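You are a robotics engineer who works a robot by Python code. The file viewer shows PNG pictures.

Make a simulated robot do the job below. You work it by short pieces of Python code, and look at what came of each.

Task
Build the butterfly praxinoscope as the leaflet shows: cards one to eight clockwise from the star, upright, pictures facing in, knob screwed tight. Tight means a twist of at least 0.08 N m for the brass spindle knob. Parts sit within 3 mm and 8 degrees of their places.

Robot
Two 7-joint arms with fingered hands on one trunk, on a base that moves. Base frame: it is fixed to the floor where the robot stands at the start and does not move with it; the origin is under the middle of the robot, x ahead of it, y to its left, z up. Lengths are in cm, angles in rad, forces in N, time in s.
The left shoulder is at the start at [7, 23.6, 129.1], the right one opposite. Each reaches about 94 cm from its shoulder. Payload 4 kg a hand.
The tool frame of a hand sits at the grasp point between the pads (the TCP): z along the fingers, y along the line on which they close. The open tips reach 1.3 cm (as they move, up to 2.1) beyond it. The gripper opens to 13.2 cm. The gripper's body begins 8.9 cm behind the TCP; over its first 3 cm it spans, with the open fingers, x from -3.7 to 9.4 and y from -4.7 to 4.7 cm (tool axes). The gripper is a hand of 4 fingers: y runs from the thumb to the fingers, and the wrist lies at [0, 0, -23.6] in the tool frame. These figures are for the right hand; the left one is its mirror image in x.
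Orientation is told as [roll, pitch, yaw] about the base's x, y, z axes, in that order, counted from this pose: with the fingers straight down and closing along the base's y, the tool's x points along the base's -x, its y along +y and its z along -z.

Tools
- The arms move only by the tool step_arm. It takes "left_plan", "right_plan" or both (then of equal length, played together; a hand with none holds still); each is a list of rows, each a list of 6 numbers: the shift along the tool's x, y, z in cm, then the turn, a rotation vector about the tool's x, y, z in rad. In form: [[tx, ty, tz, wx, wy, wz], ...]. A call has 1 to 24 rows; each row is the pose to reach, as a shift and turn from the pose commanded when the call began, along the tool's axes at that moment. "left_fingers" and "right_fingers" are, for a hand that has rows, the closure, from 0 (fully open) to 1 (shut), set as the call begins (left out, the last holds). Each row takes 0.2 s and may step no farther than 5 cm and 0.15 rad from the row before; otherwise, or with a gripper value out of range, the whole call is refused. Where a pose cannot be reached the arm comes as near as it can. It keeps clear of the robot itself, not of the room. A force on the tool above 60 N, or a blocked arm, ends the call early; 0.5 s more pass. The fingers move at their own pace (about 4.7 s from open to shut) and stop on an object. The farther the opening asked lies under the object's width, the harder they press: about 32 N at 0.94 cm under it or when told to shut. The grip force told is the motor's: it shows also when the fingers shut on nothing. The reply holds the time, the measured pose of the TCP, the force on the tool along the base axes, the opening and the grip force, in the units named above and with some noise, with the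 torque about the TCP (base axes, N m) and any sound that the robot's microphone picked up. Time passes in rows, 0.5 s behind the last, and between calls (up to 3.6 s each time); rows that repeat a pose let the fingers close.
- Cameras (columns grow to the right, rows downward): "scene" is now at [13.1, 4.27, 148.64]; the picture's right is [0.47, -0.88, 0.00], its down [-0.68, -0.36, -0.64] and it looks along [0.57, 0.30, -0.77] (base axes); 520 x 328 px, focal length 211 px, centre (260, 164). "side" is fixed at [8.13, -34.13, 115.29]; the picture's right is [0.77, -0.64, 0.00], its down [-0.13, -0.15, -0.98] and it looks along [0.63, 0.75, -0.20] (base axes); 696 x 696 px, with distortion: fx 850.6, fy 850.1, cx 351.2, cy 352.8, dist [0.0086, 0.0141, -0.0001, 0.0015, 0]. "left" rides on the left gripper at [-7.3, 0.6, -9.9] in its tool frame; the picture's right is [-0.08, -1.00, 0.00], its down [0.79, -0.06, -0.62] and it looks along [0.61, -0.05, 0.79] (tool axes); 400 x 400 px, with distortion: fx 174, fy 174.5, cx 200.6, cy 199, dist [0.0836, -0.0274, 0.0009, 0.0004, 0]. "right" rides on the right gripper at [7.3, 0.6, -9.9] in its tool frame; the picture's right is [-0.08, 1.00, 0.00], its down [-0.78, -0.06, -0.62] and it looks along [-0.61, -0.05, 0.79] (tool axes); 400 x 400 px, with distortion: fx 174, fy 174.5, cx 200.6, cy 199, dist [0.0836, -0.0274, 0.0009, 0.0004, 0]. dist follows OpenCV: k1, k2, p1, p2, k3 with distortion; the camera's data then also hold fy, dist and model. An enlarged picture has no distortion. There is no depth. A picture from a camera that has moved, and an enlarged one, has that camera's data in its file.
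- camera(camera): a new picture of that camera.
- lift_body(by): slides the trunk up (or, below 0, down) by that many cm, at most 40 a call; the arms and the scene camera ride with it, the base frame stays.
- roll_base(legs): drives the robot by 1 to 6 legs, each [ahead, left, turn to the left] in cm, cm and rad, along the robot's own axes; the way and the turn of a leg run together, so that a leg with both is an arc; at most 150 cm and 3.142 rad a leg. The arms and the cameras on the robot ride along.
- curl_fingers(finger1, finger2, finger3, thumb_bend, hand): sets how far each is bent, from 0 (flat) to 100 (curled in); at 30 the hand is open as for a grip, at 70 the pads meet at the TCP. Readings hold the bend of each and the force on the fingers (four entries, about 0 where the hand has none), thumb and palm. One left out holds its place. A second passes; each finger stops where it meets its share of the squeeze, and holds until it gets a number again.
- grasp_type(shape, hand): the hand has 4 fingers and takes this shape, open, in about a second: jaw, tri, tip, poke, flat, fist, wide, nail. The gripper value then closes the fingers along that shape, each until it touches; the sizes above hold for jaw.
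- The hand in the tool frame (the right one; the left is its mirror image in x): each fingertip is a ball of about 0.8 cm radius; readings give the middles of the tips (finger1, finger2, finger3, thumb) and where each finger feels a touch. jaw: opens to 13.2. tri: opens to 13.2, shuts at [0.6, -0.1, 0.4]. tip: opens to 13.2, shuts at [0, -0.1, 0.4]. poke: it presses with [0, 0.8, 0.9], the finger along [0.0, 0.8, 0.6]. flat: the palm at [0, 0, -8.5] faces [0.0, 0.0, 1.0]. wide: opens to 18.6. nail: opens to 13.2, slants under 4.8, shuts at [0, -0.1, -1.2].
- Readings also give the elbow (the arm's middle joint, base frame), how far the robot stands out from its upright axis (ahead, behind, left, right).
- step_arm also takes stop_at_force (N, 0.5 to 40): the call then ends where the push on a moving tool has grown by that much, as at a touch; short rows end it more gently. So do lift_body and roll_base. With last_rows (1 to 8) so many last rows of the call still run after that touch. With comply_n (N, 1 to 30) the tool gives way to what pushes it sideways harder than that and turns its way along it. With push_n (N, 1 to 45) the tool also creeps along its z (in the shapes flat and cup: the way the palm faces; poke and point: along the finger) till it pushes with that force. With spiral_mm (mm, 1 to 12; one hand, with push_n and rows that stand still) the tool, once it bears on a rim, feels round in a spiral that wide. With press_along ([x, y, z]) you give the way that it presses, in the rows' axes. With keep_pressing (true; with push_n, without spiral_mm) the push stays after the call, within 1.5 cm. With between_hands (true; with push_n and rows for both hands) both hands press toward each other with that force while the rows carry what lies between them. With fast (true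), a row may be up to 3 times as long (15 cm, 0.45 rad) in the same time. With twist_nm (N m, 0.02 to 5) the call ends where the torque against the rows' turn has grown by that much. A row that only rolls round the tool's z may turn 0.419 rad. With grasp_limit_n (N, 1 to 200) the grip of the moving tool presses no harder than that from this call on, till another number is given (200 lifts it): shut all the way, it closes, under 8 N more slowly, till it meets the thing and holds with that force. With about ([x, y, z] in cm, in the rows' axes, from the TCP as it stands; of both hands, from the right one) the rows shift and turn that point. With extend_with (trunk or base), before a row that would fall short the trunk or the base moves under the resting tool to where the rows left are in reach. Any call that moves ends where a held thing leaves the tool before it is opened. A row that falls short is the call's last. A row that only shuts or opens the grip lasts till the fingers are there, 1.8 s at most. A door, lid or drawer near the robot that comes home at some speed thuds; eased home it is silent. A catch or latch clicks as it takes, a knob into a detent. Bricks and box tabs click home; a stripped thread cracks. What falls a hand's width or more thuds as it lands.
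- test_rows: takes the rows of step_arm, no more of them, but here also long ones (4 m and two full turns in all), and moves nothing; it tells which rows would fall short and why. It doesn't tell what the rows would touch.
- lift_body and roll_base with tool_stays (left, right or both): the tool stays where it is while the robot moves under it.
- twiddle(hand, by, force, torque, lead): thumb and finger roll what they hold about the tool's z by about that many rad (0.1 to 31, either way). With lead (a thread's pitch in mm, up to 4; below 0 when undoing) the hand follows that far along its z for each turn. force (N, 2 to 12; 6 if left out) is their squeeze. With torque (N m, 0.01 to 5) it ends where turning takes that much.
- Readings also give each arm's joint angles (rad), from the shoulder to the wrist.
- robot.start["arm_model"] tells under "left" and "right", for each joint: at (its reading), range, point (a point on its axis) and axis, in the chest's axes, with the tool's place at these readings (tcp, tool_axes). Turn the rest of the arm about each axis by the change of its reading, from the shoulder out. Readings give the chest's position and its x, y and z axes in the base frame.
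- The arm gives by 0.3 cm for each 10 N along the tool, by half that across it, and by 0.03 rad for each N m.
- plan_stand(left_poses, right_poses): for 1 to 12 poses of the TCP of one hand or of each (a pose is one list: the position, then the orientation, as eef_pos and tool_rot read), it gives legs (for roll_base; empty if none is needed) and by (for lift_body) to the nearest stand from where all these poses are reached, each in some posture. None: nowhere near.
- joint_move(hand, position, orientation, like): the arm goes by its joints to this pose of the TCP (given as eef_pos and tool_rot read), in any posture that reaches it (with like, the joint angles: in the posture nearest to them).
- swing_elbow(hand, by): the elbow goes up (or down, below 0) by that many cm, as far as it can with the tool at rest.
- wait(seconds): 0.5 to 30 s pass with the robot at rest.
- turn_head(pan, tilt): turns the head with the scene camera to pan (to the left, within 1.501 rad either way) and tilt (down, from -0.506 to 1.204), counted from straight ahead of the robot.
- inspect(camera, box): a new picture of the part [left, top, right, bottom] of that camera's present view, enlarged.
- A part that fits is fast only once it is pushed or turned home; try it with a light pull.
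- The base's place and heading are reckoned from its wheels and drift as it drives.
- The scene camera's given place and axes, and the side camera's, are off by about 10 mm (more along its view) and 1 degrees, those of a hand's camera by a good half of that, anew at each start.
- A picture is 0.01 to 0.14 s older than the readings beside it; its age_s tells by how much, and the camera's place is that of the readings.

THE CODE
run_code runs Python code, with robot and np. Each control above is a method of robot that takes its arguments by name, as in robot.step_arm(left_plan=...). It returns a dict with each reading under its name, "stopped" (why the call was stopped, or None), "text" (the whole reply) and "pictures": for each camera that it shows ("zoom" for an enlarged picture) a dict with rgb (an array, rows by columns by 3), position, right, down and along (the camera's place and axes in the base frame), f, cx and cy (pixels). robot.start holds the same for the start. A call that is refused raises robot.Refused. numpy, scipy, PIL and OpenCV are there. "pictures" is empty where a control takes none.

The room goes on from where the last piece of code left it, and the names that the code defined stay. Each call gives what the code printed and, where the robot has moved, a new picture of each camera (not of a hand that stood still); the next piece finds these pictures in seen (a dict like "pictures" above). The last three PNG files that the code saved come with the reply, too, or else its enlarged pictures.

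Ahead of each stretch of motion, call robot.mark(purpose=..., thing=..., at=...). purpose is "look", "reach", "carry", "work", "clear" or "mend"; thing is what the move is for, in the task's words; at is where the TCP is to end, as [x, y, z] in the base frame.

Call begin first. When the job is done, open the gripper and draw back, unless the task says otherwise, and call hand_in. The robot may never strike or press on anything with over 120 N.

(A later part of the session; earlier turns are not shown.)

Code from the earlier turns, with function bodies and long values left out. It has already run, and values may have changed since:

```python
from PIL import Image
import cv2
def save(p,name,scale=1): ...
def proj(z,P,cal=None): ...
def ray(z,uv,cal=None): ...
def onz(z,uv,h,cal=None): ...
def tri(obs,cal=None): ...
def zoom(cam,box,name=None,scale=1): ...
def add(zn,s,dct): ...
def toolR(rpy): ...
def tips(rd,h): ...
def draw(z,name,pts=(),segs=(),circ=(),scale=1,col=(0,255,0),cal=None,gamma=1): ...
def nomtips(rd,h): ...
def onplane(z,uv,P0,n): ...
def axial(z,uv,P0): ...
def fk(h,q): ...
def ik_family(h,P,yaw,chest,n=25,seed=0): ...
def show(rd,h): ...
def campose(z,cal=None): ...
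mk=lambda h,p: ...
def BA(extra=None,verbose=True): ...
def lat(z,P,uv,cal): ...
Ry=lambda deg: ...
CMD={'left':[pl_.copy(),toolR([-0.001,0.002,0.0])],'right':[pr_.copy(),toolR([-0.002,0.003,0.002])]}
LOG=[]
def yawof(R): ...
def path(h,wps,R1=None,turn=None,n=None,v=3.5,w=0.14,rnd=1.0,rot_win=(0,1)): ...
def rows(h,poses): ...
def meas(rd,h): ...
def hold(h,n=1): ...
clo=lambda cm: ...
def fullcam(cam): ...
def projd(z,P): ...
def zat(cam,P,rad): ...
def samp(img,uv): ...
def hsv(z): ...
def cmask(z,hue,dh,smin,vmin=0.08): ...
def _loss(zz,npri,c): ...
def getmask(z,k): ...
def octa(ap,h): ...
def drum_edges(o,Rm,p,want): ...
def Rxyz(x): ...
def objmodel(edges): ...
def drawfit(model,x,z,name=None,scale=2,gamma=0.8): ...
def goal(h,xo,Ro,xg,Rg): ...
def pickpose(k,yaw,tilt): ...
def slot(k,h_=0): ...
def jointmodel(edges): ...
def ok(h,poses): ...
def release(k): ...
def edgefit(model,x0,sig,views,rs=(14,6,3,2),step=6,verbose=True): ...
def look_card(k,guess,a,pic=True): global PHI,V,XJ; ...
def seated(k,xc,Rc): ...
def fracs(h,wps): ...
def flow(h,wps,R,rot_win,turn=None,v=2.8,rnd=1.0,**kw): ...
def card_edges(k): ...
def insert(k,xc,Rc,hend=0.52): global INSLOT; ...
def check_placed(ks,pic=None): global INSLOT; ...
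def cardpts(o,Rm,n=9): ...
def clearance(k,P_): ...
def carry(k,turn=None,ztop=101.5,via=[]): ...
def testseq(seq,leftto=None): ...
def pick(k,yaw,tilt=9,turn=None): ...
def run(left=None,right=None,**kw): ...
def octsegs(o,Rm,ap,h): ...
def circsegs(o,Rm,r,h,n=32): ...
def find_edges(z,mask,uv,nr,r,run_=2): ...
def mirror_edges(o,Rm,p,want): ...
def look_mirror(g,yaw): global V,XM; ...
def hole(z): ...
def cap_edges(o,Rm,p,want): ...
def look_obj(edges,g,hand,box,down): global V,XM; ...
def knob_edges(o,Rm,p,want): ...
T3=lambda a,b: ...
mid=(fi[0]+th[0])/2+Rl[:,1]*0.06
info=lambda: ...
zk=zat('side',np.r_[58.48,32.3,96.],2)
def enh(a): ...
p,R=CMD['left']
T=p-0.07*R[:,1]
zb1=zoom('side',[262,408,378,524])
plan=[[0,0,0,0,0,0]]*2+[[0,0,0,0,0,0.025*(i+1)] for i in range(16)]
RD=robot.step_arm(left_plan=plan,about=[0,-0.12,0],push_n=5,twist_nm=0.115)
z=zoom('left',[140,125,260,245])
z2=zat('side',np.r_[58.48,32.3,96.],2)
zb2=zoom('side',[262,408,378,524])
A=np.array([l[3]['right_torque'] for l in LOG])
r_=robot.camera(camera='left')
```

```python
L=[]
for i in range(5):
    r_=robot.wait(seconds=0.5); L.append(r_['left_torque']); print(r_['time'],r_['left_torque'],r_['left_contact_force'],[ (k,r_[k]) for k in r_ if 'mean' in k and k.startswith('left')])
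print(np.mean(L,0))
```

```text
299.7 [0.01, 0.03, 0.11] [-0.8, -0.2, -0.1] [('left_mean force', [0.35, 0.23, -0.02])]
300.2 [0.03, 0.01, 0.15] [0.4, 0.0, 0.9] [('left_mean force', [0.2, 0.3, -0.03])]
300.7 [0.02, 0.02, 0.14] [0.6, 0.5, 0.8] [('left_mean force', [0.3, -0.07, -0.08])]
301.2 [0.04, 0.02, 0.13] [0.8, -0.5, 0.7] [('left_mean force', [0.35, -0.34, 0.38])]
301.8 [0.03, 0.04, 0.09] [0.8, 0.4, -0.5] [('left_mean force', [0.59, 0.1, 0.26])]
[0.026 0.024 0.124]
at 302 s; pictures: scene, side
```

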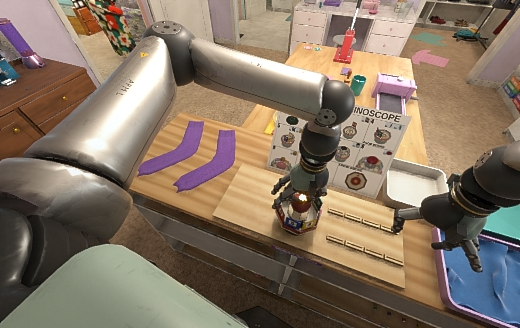

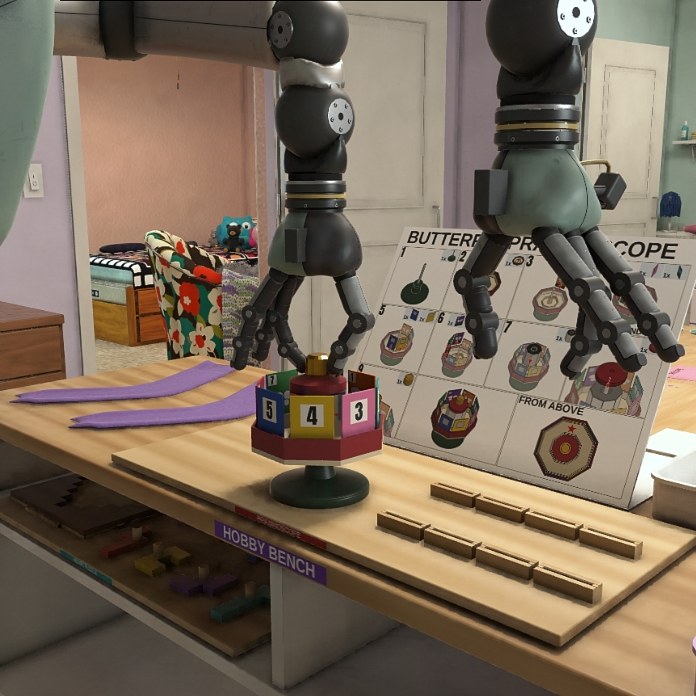

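```python
za=zat('side',np.r_[58.48,32.3,96.],2)
robot.mark(purpose='clear',thing='brass spindle knob',at=[55,54,105])
run(left=hold('left',3),left_fingers=clo(5.5))
L=[RD['left_torque']]
for i in range(3):
    r_=robot.wait(seconds=0.5); L.append(r_['left_torque'])
print(L,np.mean(L,0),r_['left_opening'])
zb=zat('side',np.r_[58.48,32.3,96.],2)
cr=lambda a:cv2.resize(a['rgb'][220:400,230:460],None,fx=3,fy=3,interpolation=cv2.INTER_CUBIC)
Image.fromarray(np.vstack([np.hstack([cr(zk),cr(z2)]),np.hstack([cr(za),cr(zb)])])).save('a.png')
```

```text
t 304.4 stopped None left pos [58.36, 32.46, 96.99] rot [-0.001, 0.001, 0.468] F [0.0, 0.6, -0.5] T [0.02, -0.03, 0.02] open 5.4 grip 0.1 
  ff [0.1, 0.1, 0.1, 0.0, 0.1, 0.0] q [1.716, 0.428, -1.766, 1.913, -1.396, 0.075, -1.194] chest [12.17, 24.41, 129.05]
  >> left_mean force [0.17, 0.0, 0.2]
  >> right_mean force [-0.06, -0.11, 0.08]
  >> left joints allow a turn about the tool's z of [1.92, -4.189]
   left meas-cmd [ 0.04  0.05 -0.16] [ 0.051  0.026 -0.287]
[[0.02, -0.03, 0.02], [-0.01, 0.02, 0.01], [-0.01, -0.02, 0.02], [0.0, 0.03, 0.03]] [0.   0.   0.02] 5.4
at 306 s; pictures: scene, left, side, a.png
```

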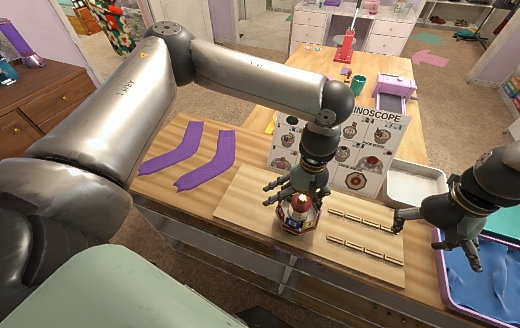

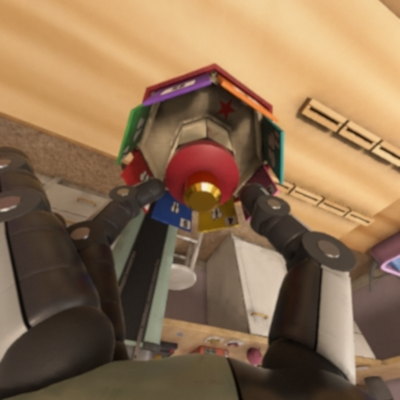

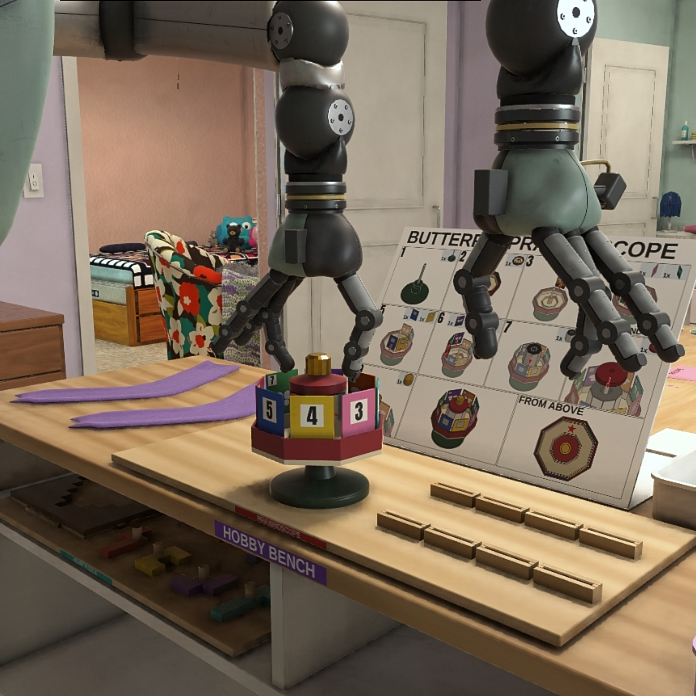

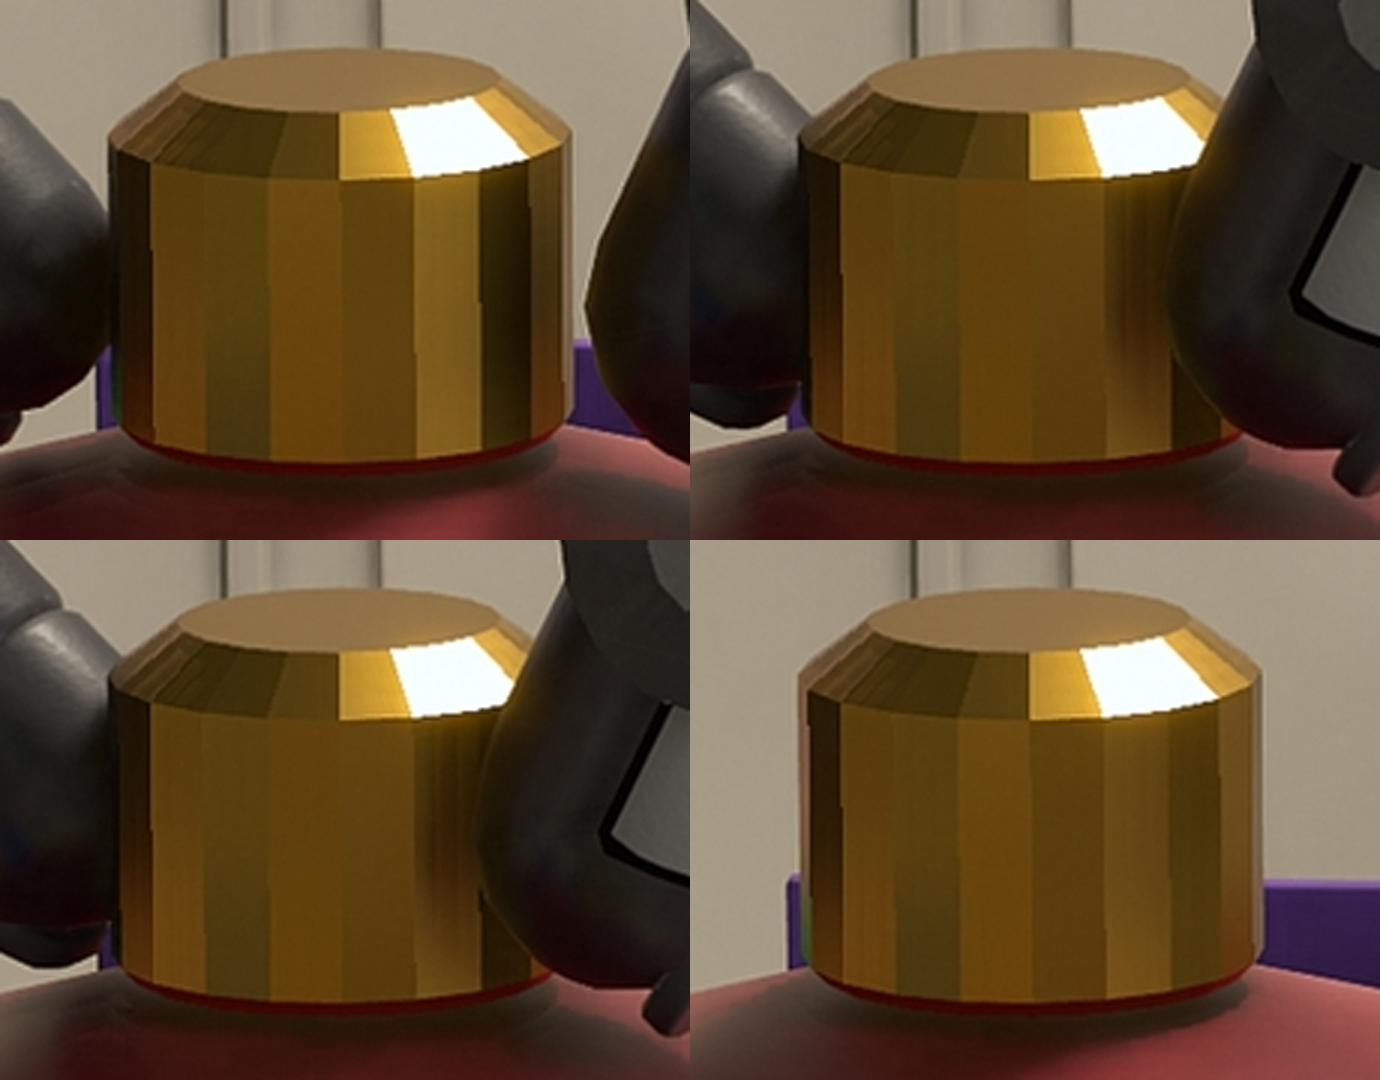

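```python
p,R=CMD['left']
P=path('left',[[p[0],p[1],104.5],[55,54,106]],Ry(10),rot_win=(0.25,1),rnd=1.5)
ok('left',P); print(len(P),[np.round(x[0],1).tolist() for x in P[:5]])
robot.mark(purpose='clear',thing='brass spindle knob',at=[55,54,106])
run(left=P,right=hold('right',len(P)),left_fingers=0,right_fingers=0)
```

```text
10 [[58.3, 32.4, 98.7], [58.3, 32.4, 101.9], [58.1, 33.8, 104.4], [57.6, 36.9, 104.8], [57.2, 40.0, 105.0]]
t 309.0 stopped None left pos [55.26, 54.06, 105.81] rot [-0.001, 0.003, 0.171] F [-0.4, -0.1, 0.1] T [-0.02, 0.03, 0.03] open 13.21 grip 0.1 
  ff [0.1, 0.1, 0.0, 0.0, 0.0, 0.0] q [2.295, 0.969, -2.201, 2.175, -1.342, 0.312, -1.857] chest [12.0, 24.42, 129.07]
  >> left joints allow a turn about the tool's z of [1.047, -4.887]
  >> right joints allow a turn about the tool's z of [4.712, -1.222]
   left meas-cmd [ 0.26  0.06 -0.19] [-0.086  0.159 -0.202]
t 309.0 stopped None right pos [58.14, 5.89, 102.21] rot [0.001, 0.0, -3.14] F [-0.1, 0.9, -0.3] T [-0.02, 0.0, -0.02] open 13.19 grip 0.0 
  ff [0.0, 0.0, 0.1, 0.0, 0.0, 0.1] q [2.077, 0.665, -2.073, 2.072, -1.229, 0.258, -1.789] chest [12.0, 24.42, 129.07]
  >> left joints allow a turn about the tool's z of [1.047, -4.887]
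  >> right joints allow a turn about the tool's z of [4.712, -1.222]
   right meas-cmd [ 0.14 -0.11  0.21] [-0.057 -0.115  0.034]
at 309 s; pictures: scene, right, left, side
```

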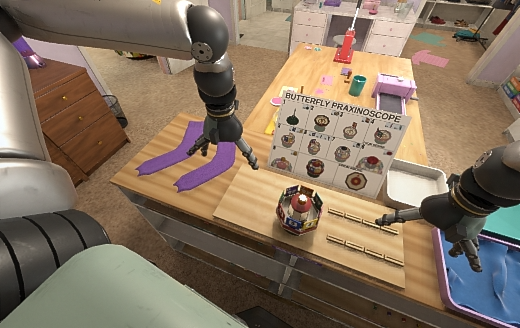

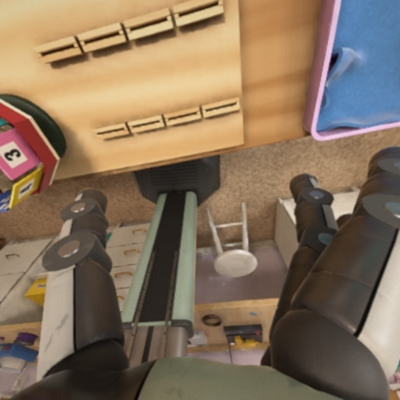

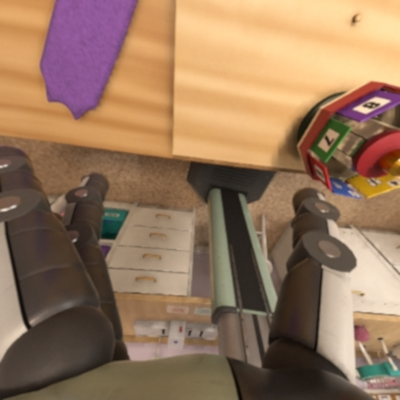

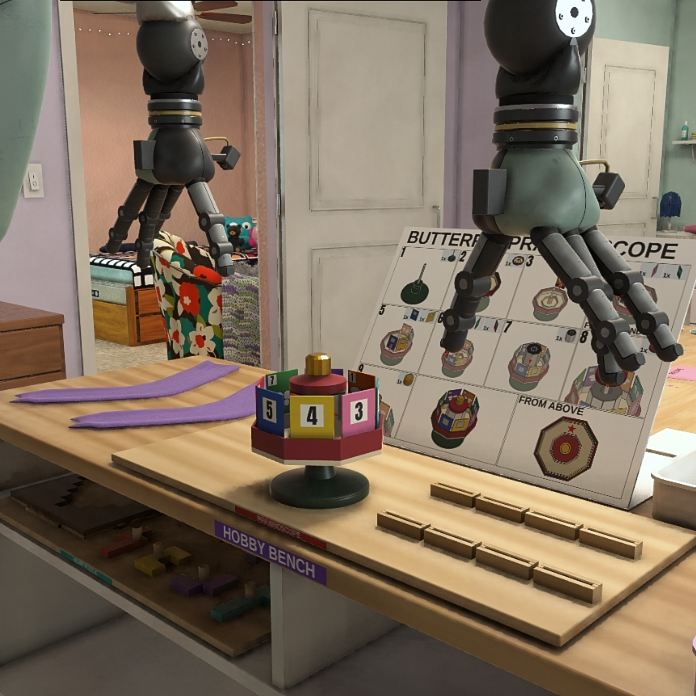

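```python
r=check_placed(range(1,9),pic=True)
za=zat('scene',np.r_[58.45,32.3,91.],9); zb=zoom('scene',[266,88,412,200]); 
A=za['rgb']; B=zb['rgb']; w=1100
rs=lambda a:cv2.resize(a,(w,int(a.shape[0]*w/a.shape[1])),interpolation=cv2.INTER_CUBIC)
Image.fromarray(np.vstack([rs(A),rs(B)])).save('c.png')
```

```text
drum [-0.057  0.063  0.002] [-0.053 -0.07   1.488]
 card 1 top off [-0.062  0.149 -0.014] deg [0.315 0.053 0.155] [51, 33]
 card 2 top off [-0.085  0.03   0.022] deg [0.169 0.207 0.802] [68, 28]
 card 3 top off [-0.013  0.017  0.045] deg [-0.028 -0.007  0.238] [91, 29]
 card 4 top off [ 0.022 -0.082  0.036] deg [0.175 0.036 0.383] [88, 34]
 card 5 top off [ 0.082 -0.085  0.004] deg [-0.222 -0.234 -0.112] [65, 36]
 card 6 top off [0.134 0.026 0.009] deg [-0.112 -0.097  0.431] [50, 29]
 card 7 top off [0.182 0.127 0.014] deg [ 0.25  -0.253  0.125] [44, 29]
 card 8 top off [-0.019  0.123  0.006] deg [ 0.057 -0.011  0.029] [15, 25]
at 309 s; pictures: b.png, c.png
```

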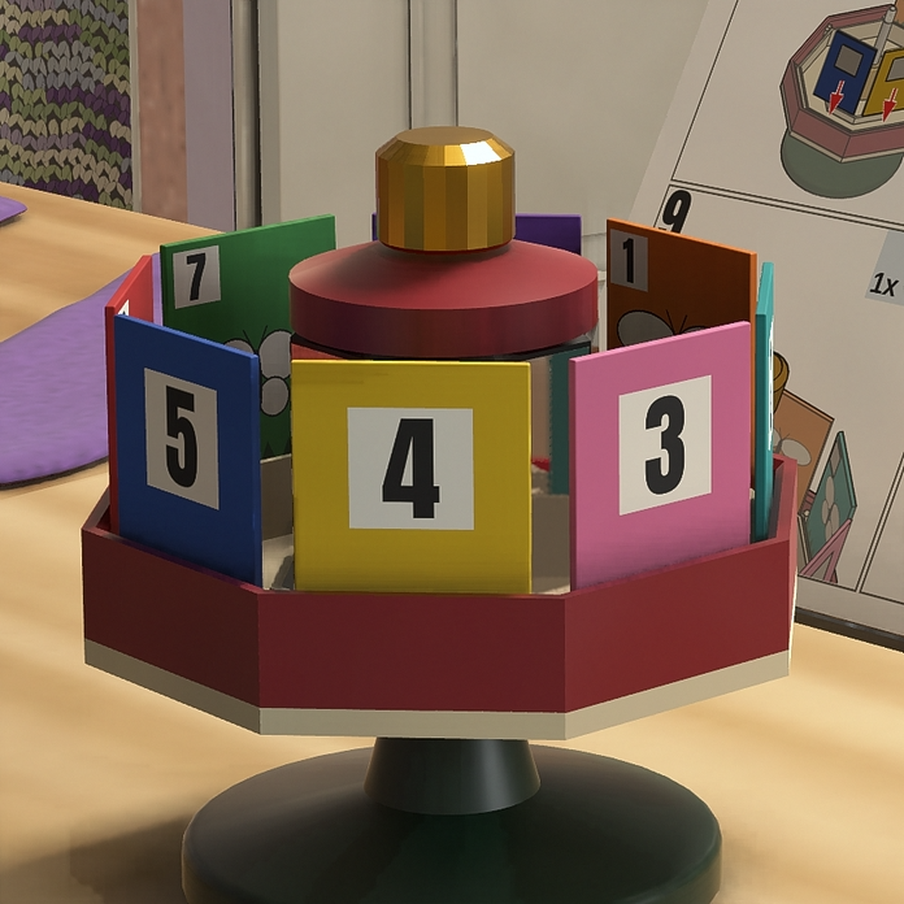

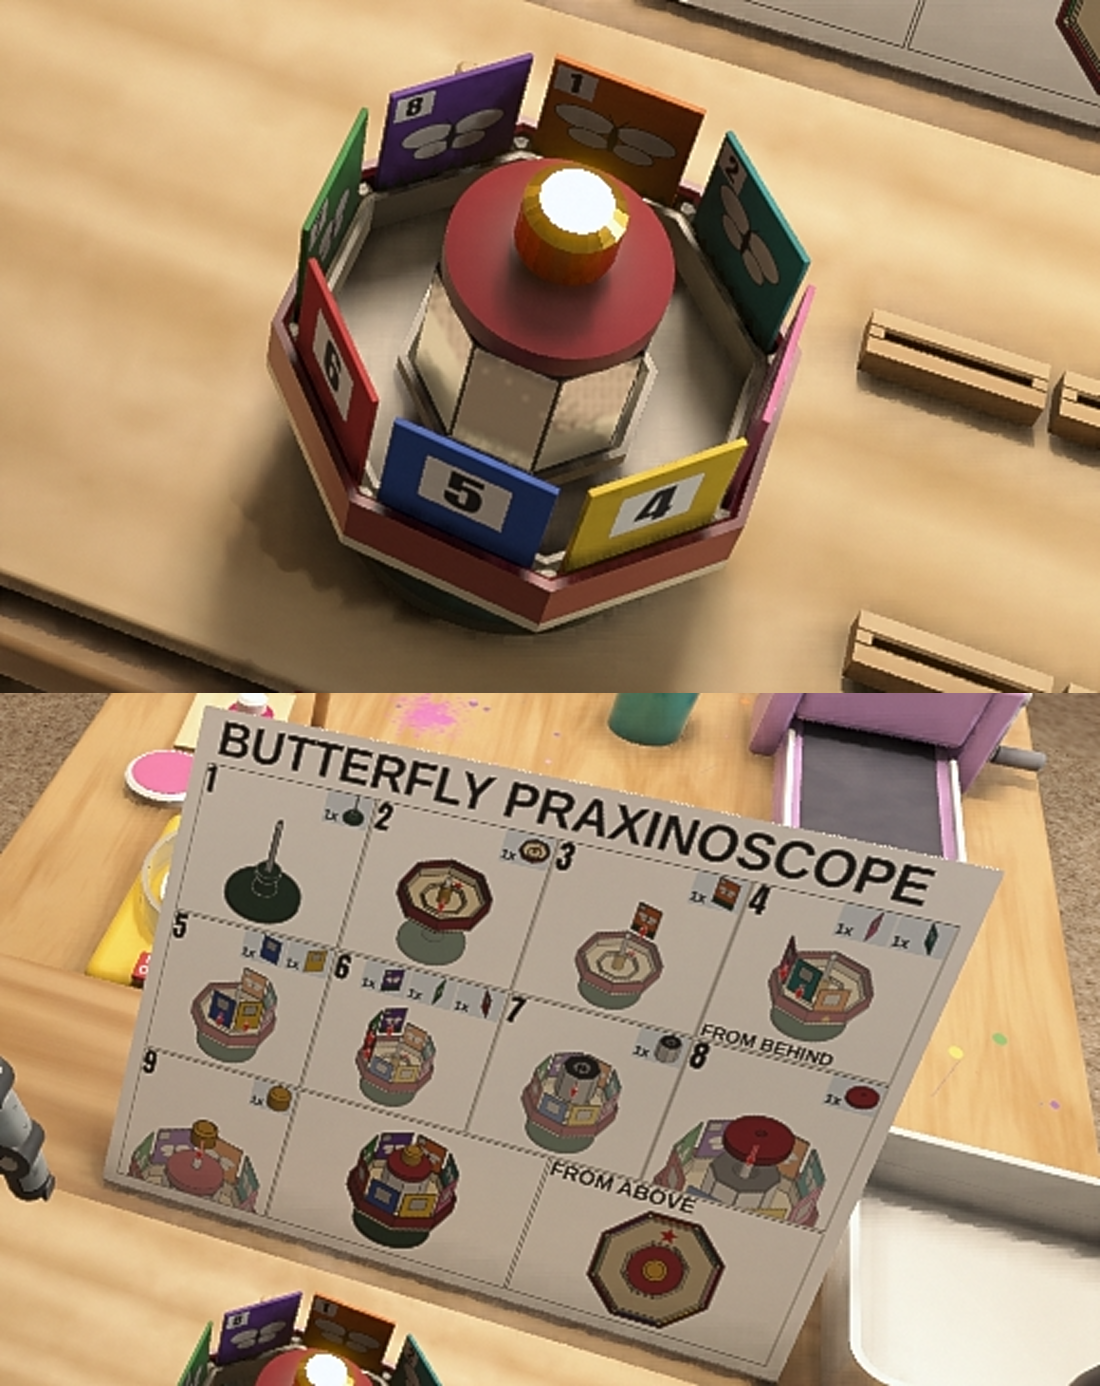

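Request:
hand_in()

```text
Handed in.
```

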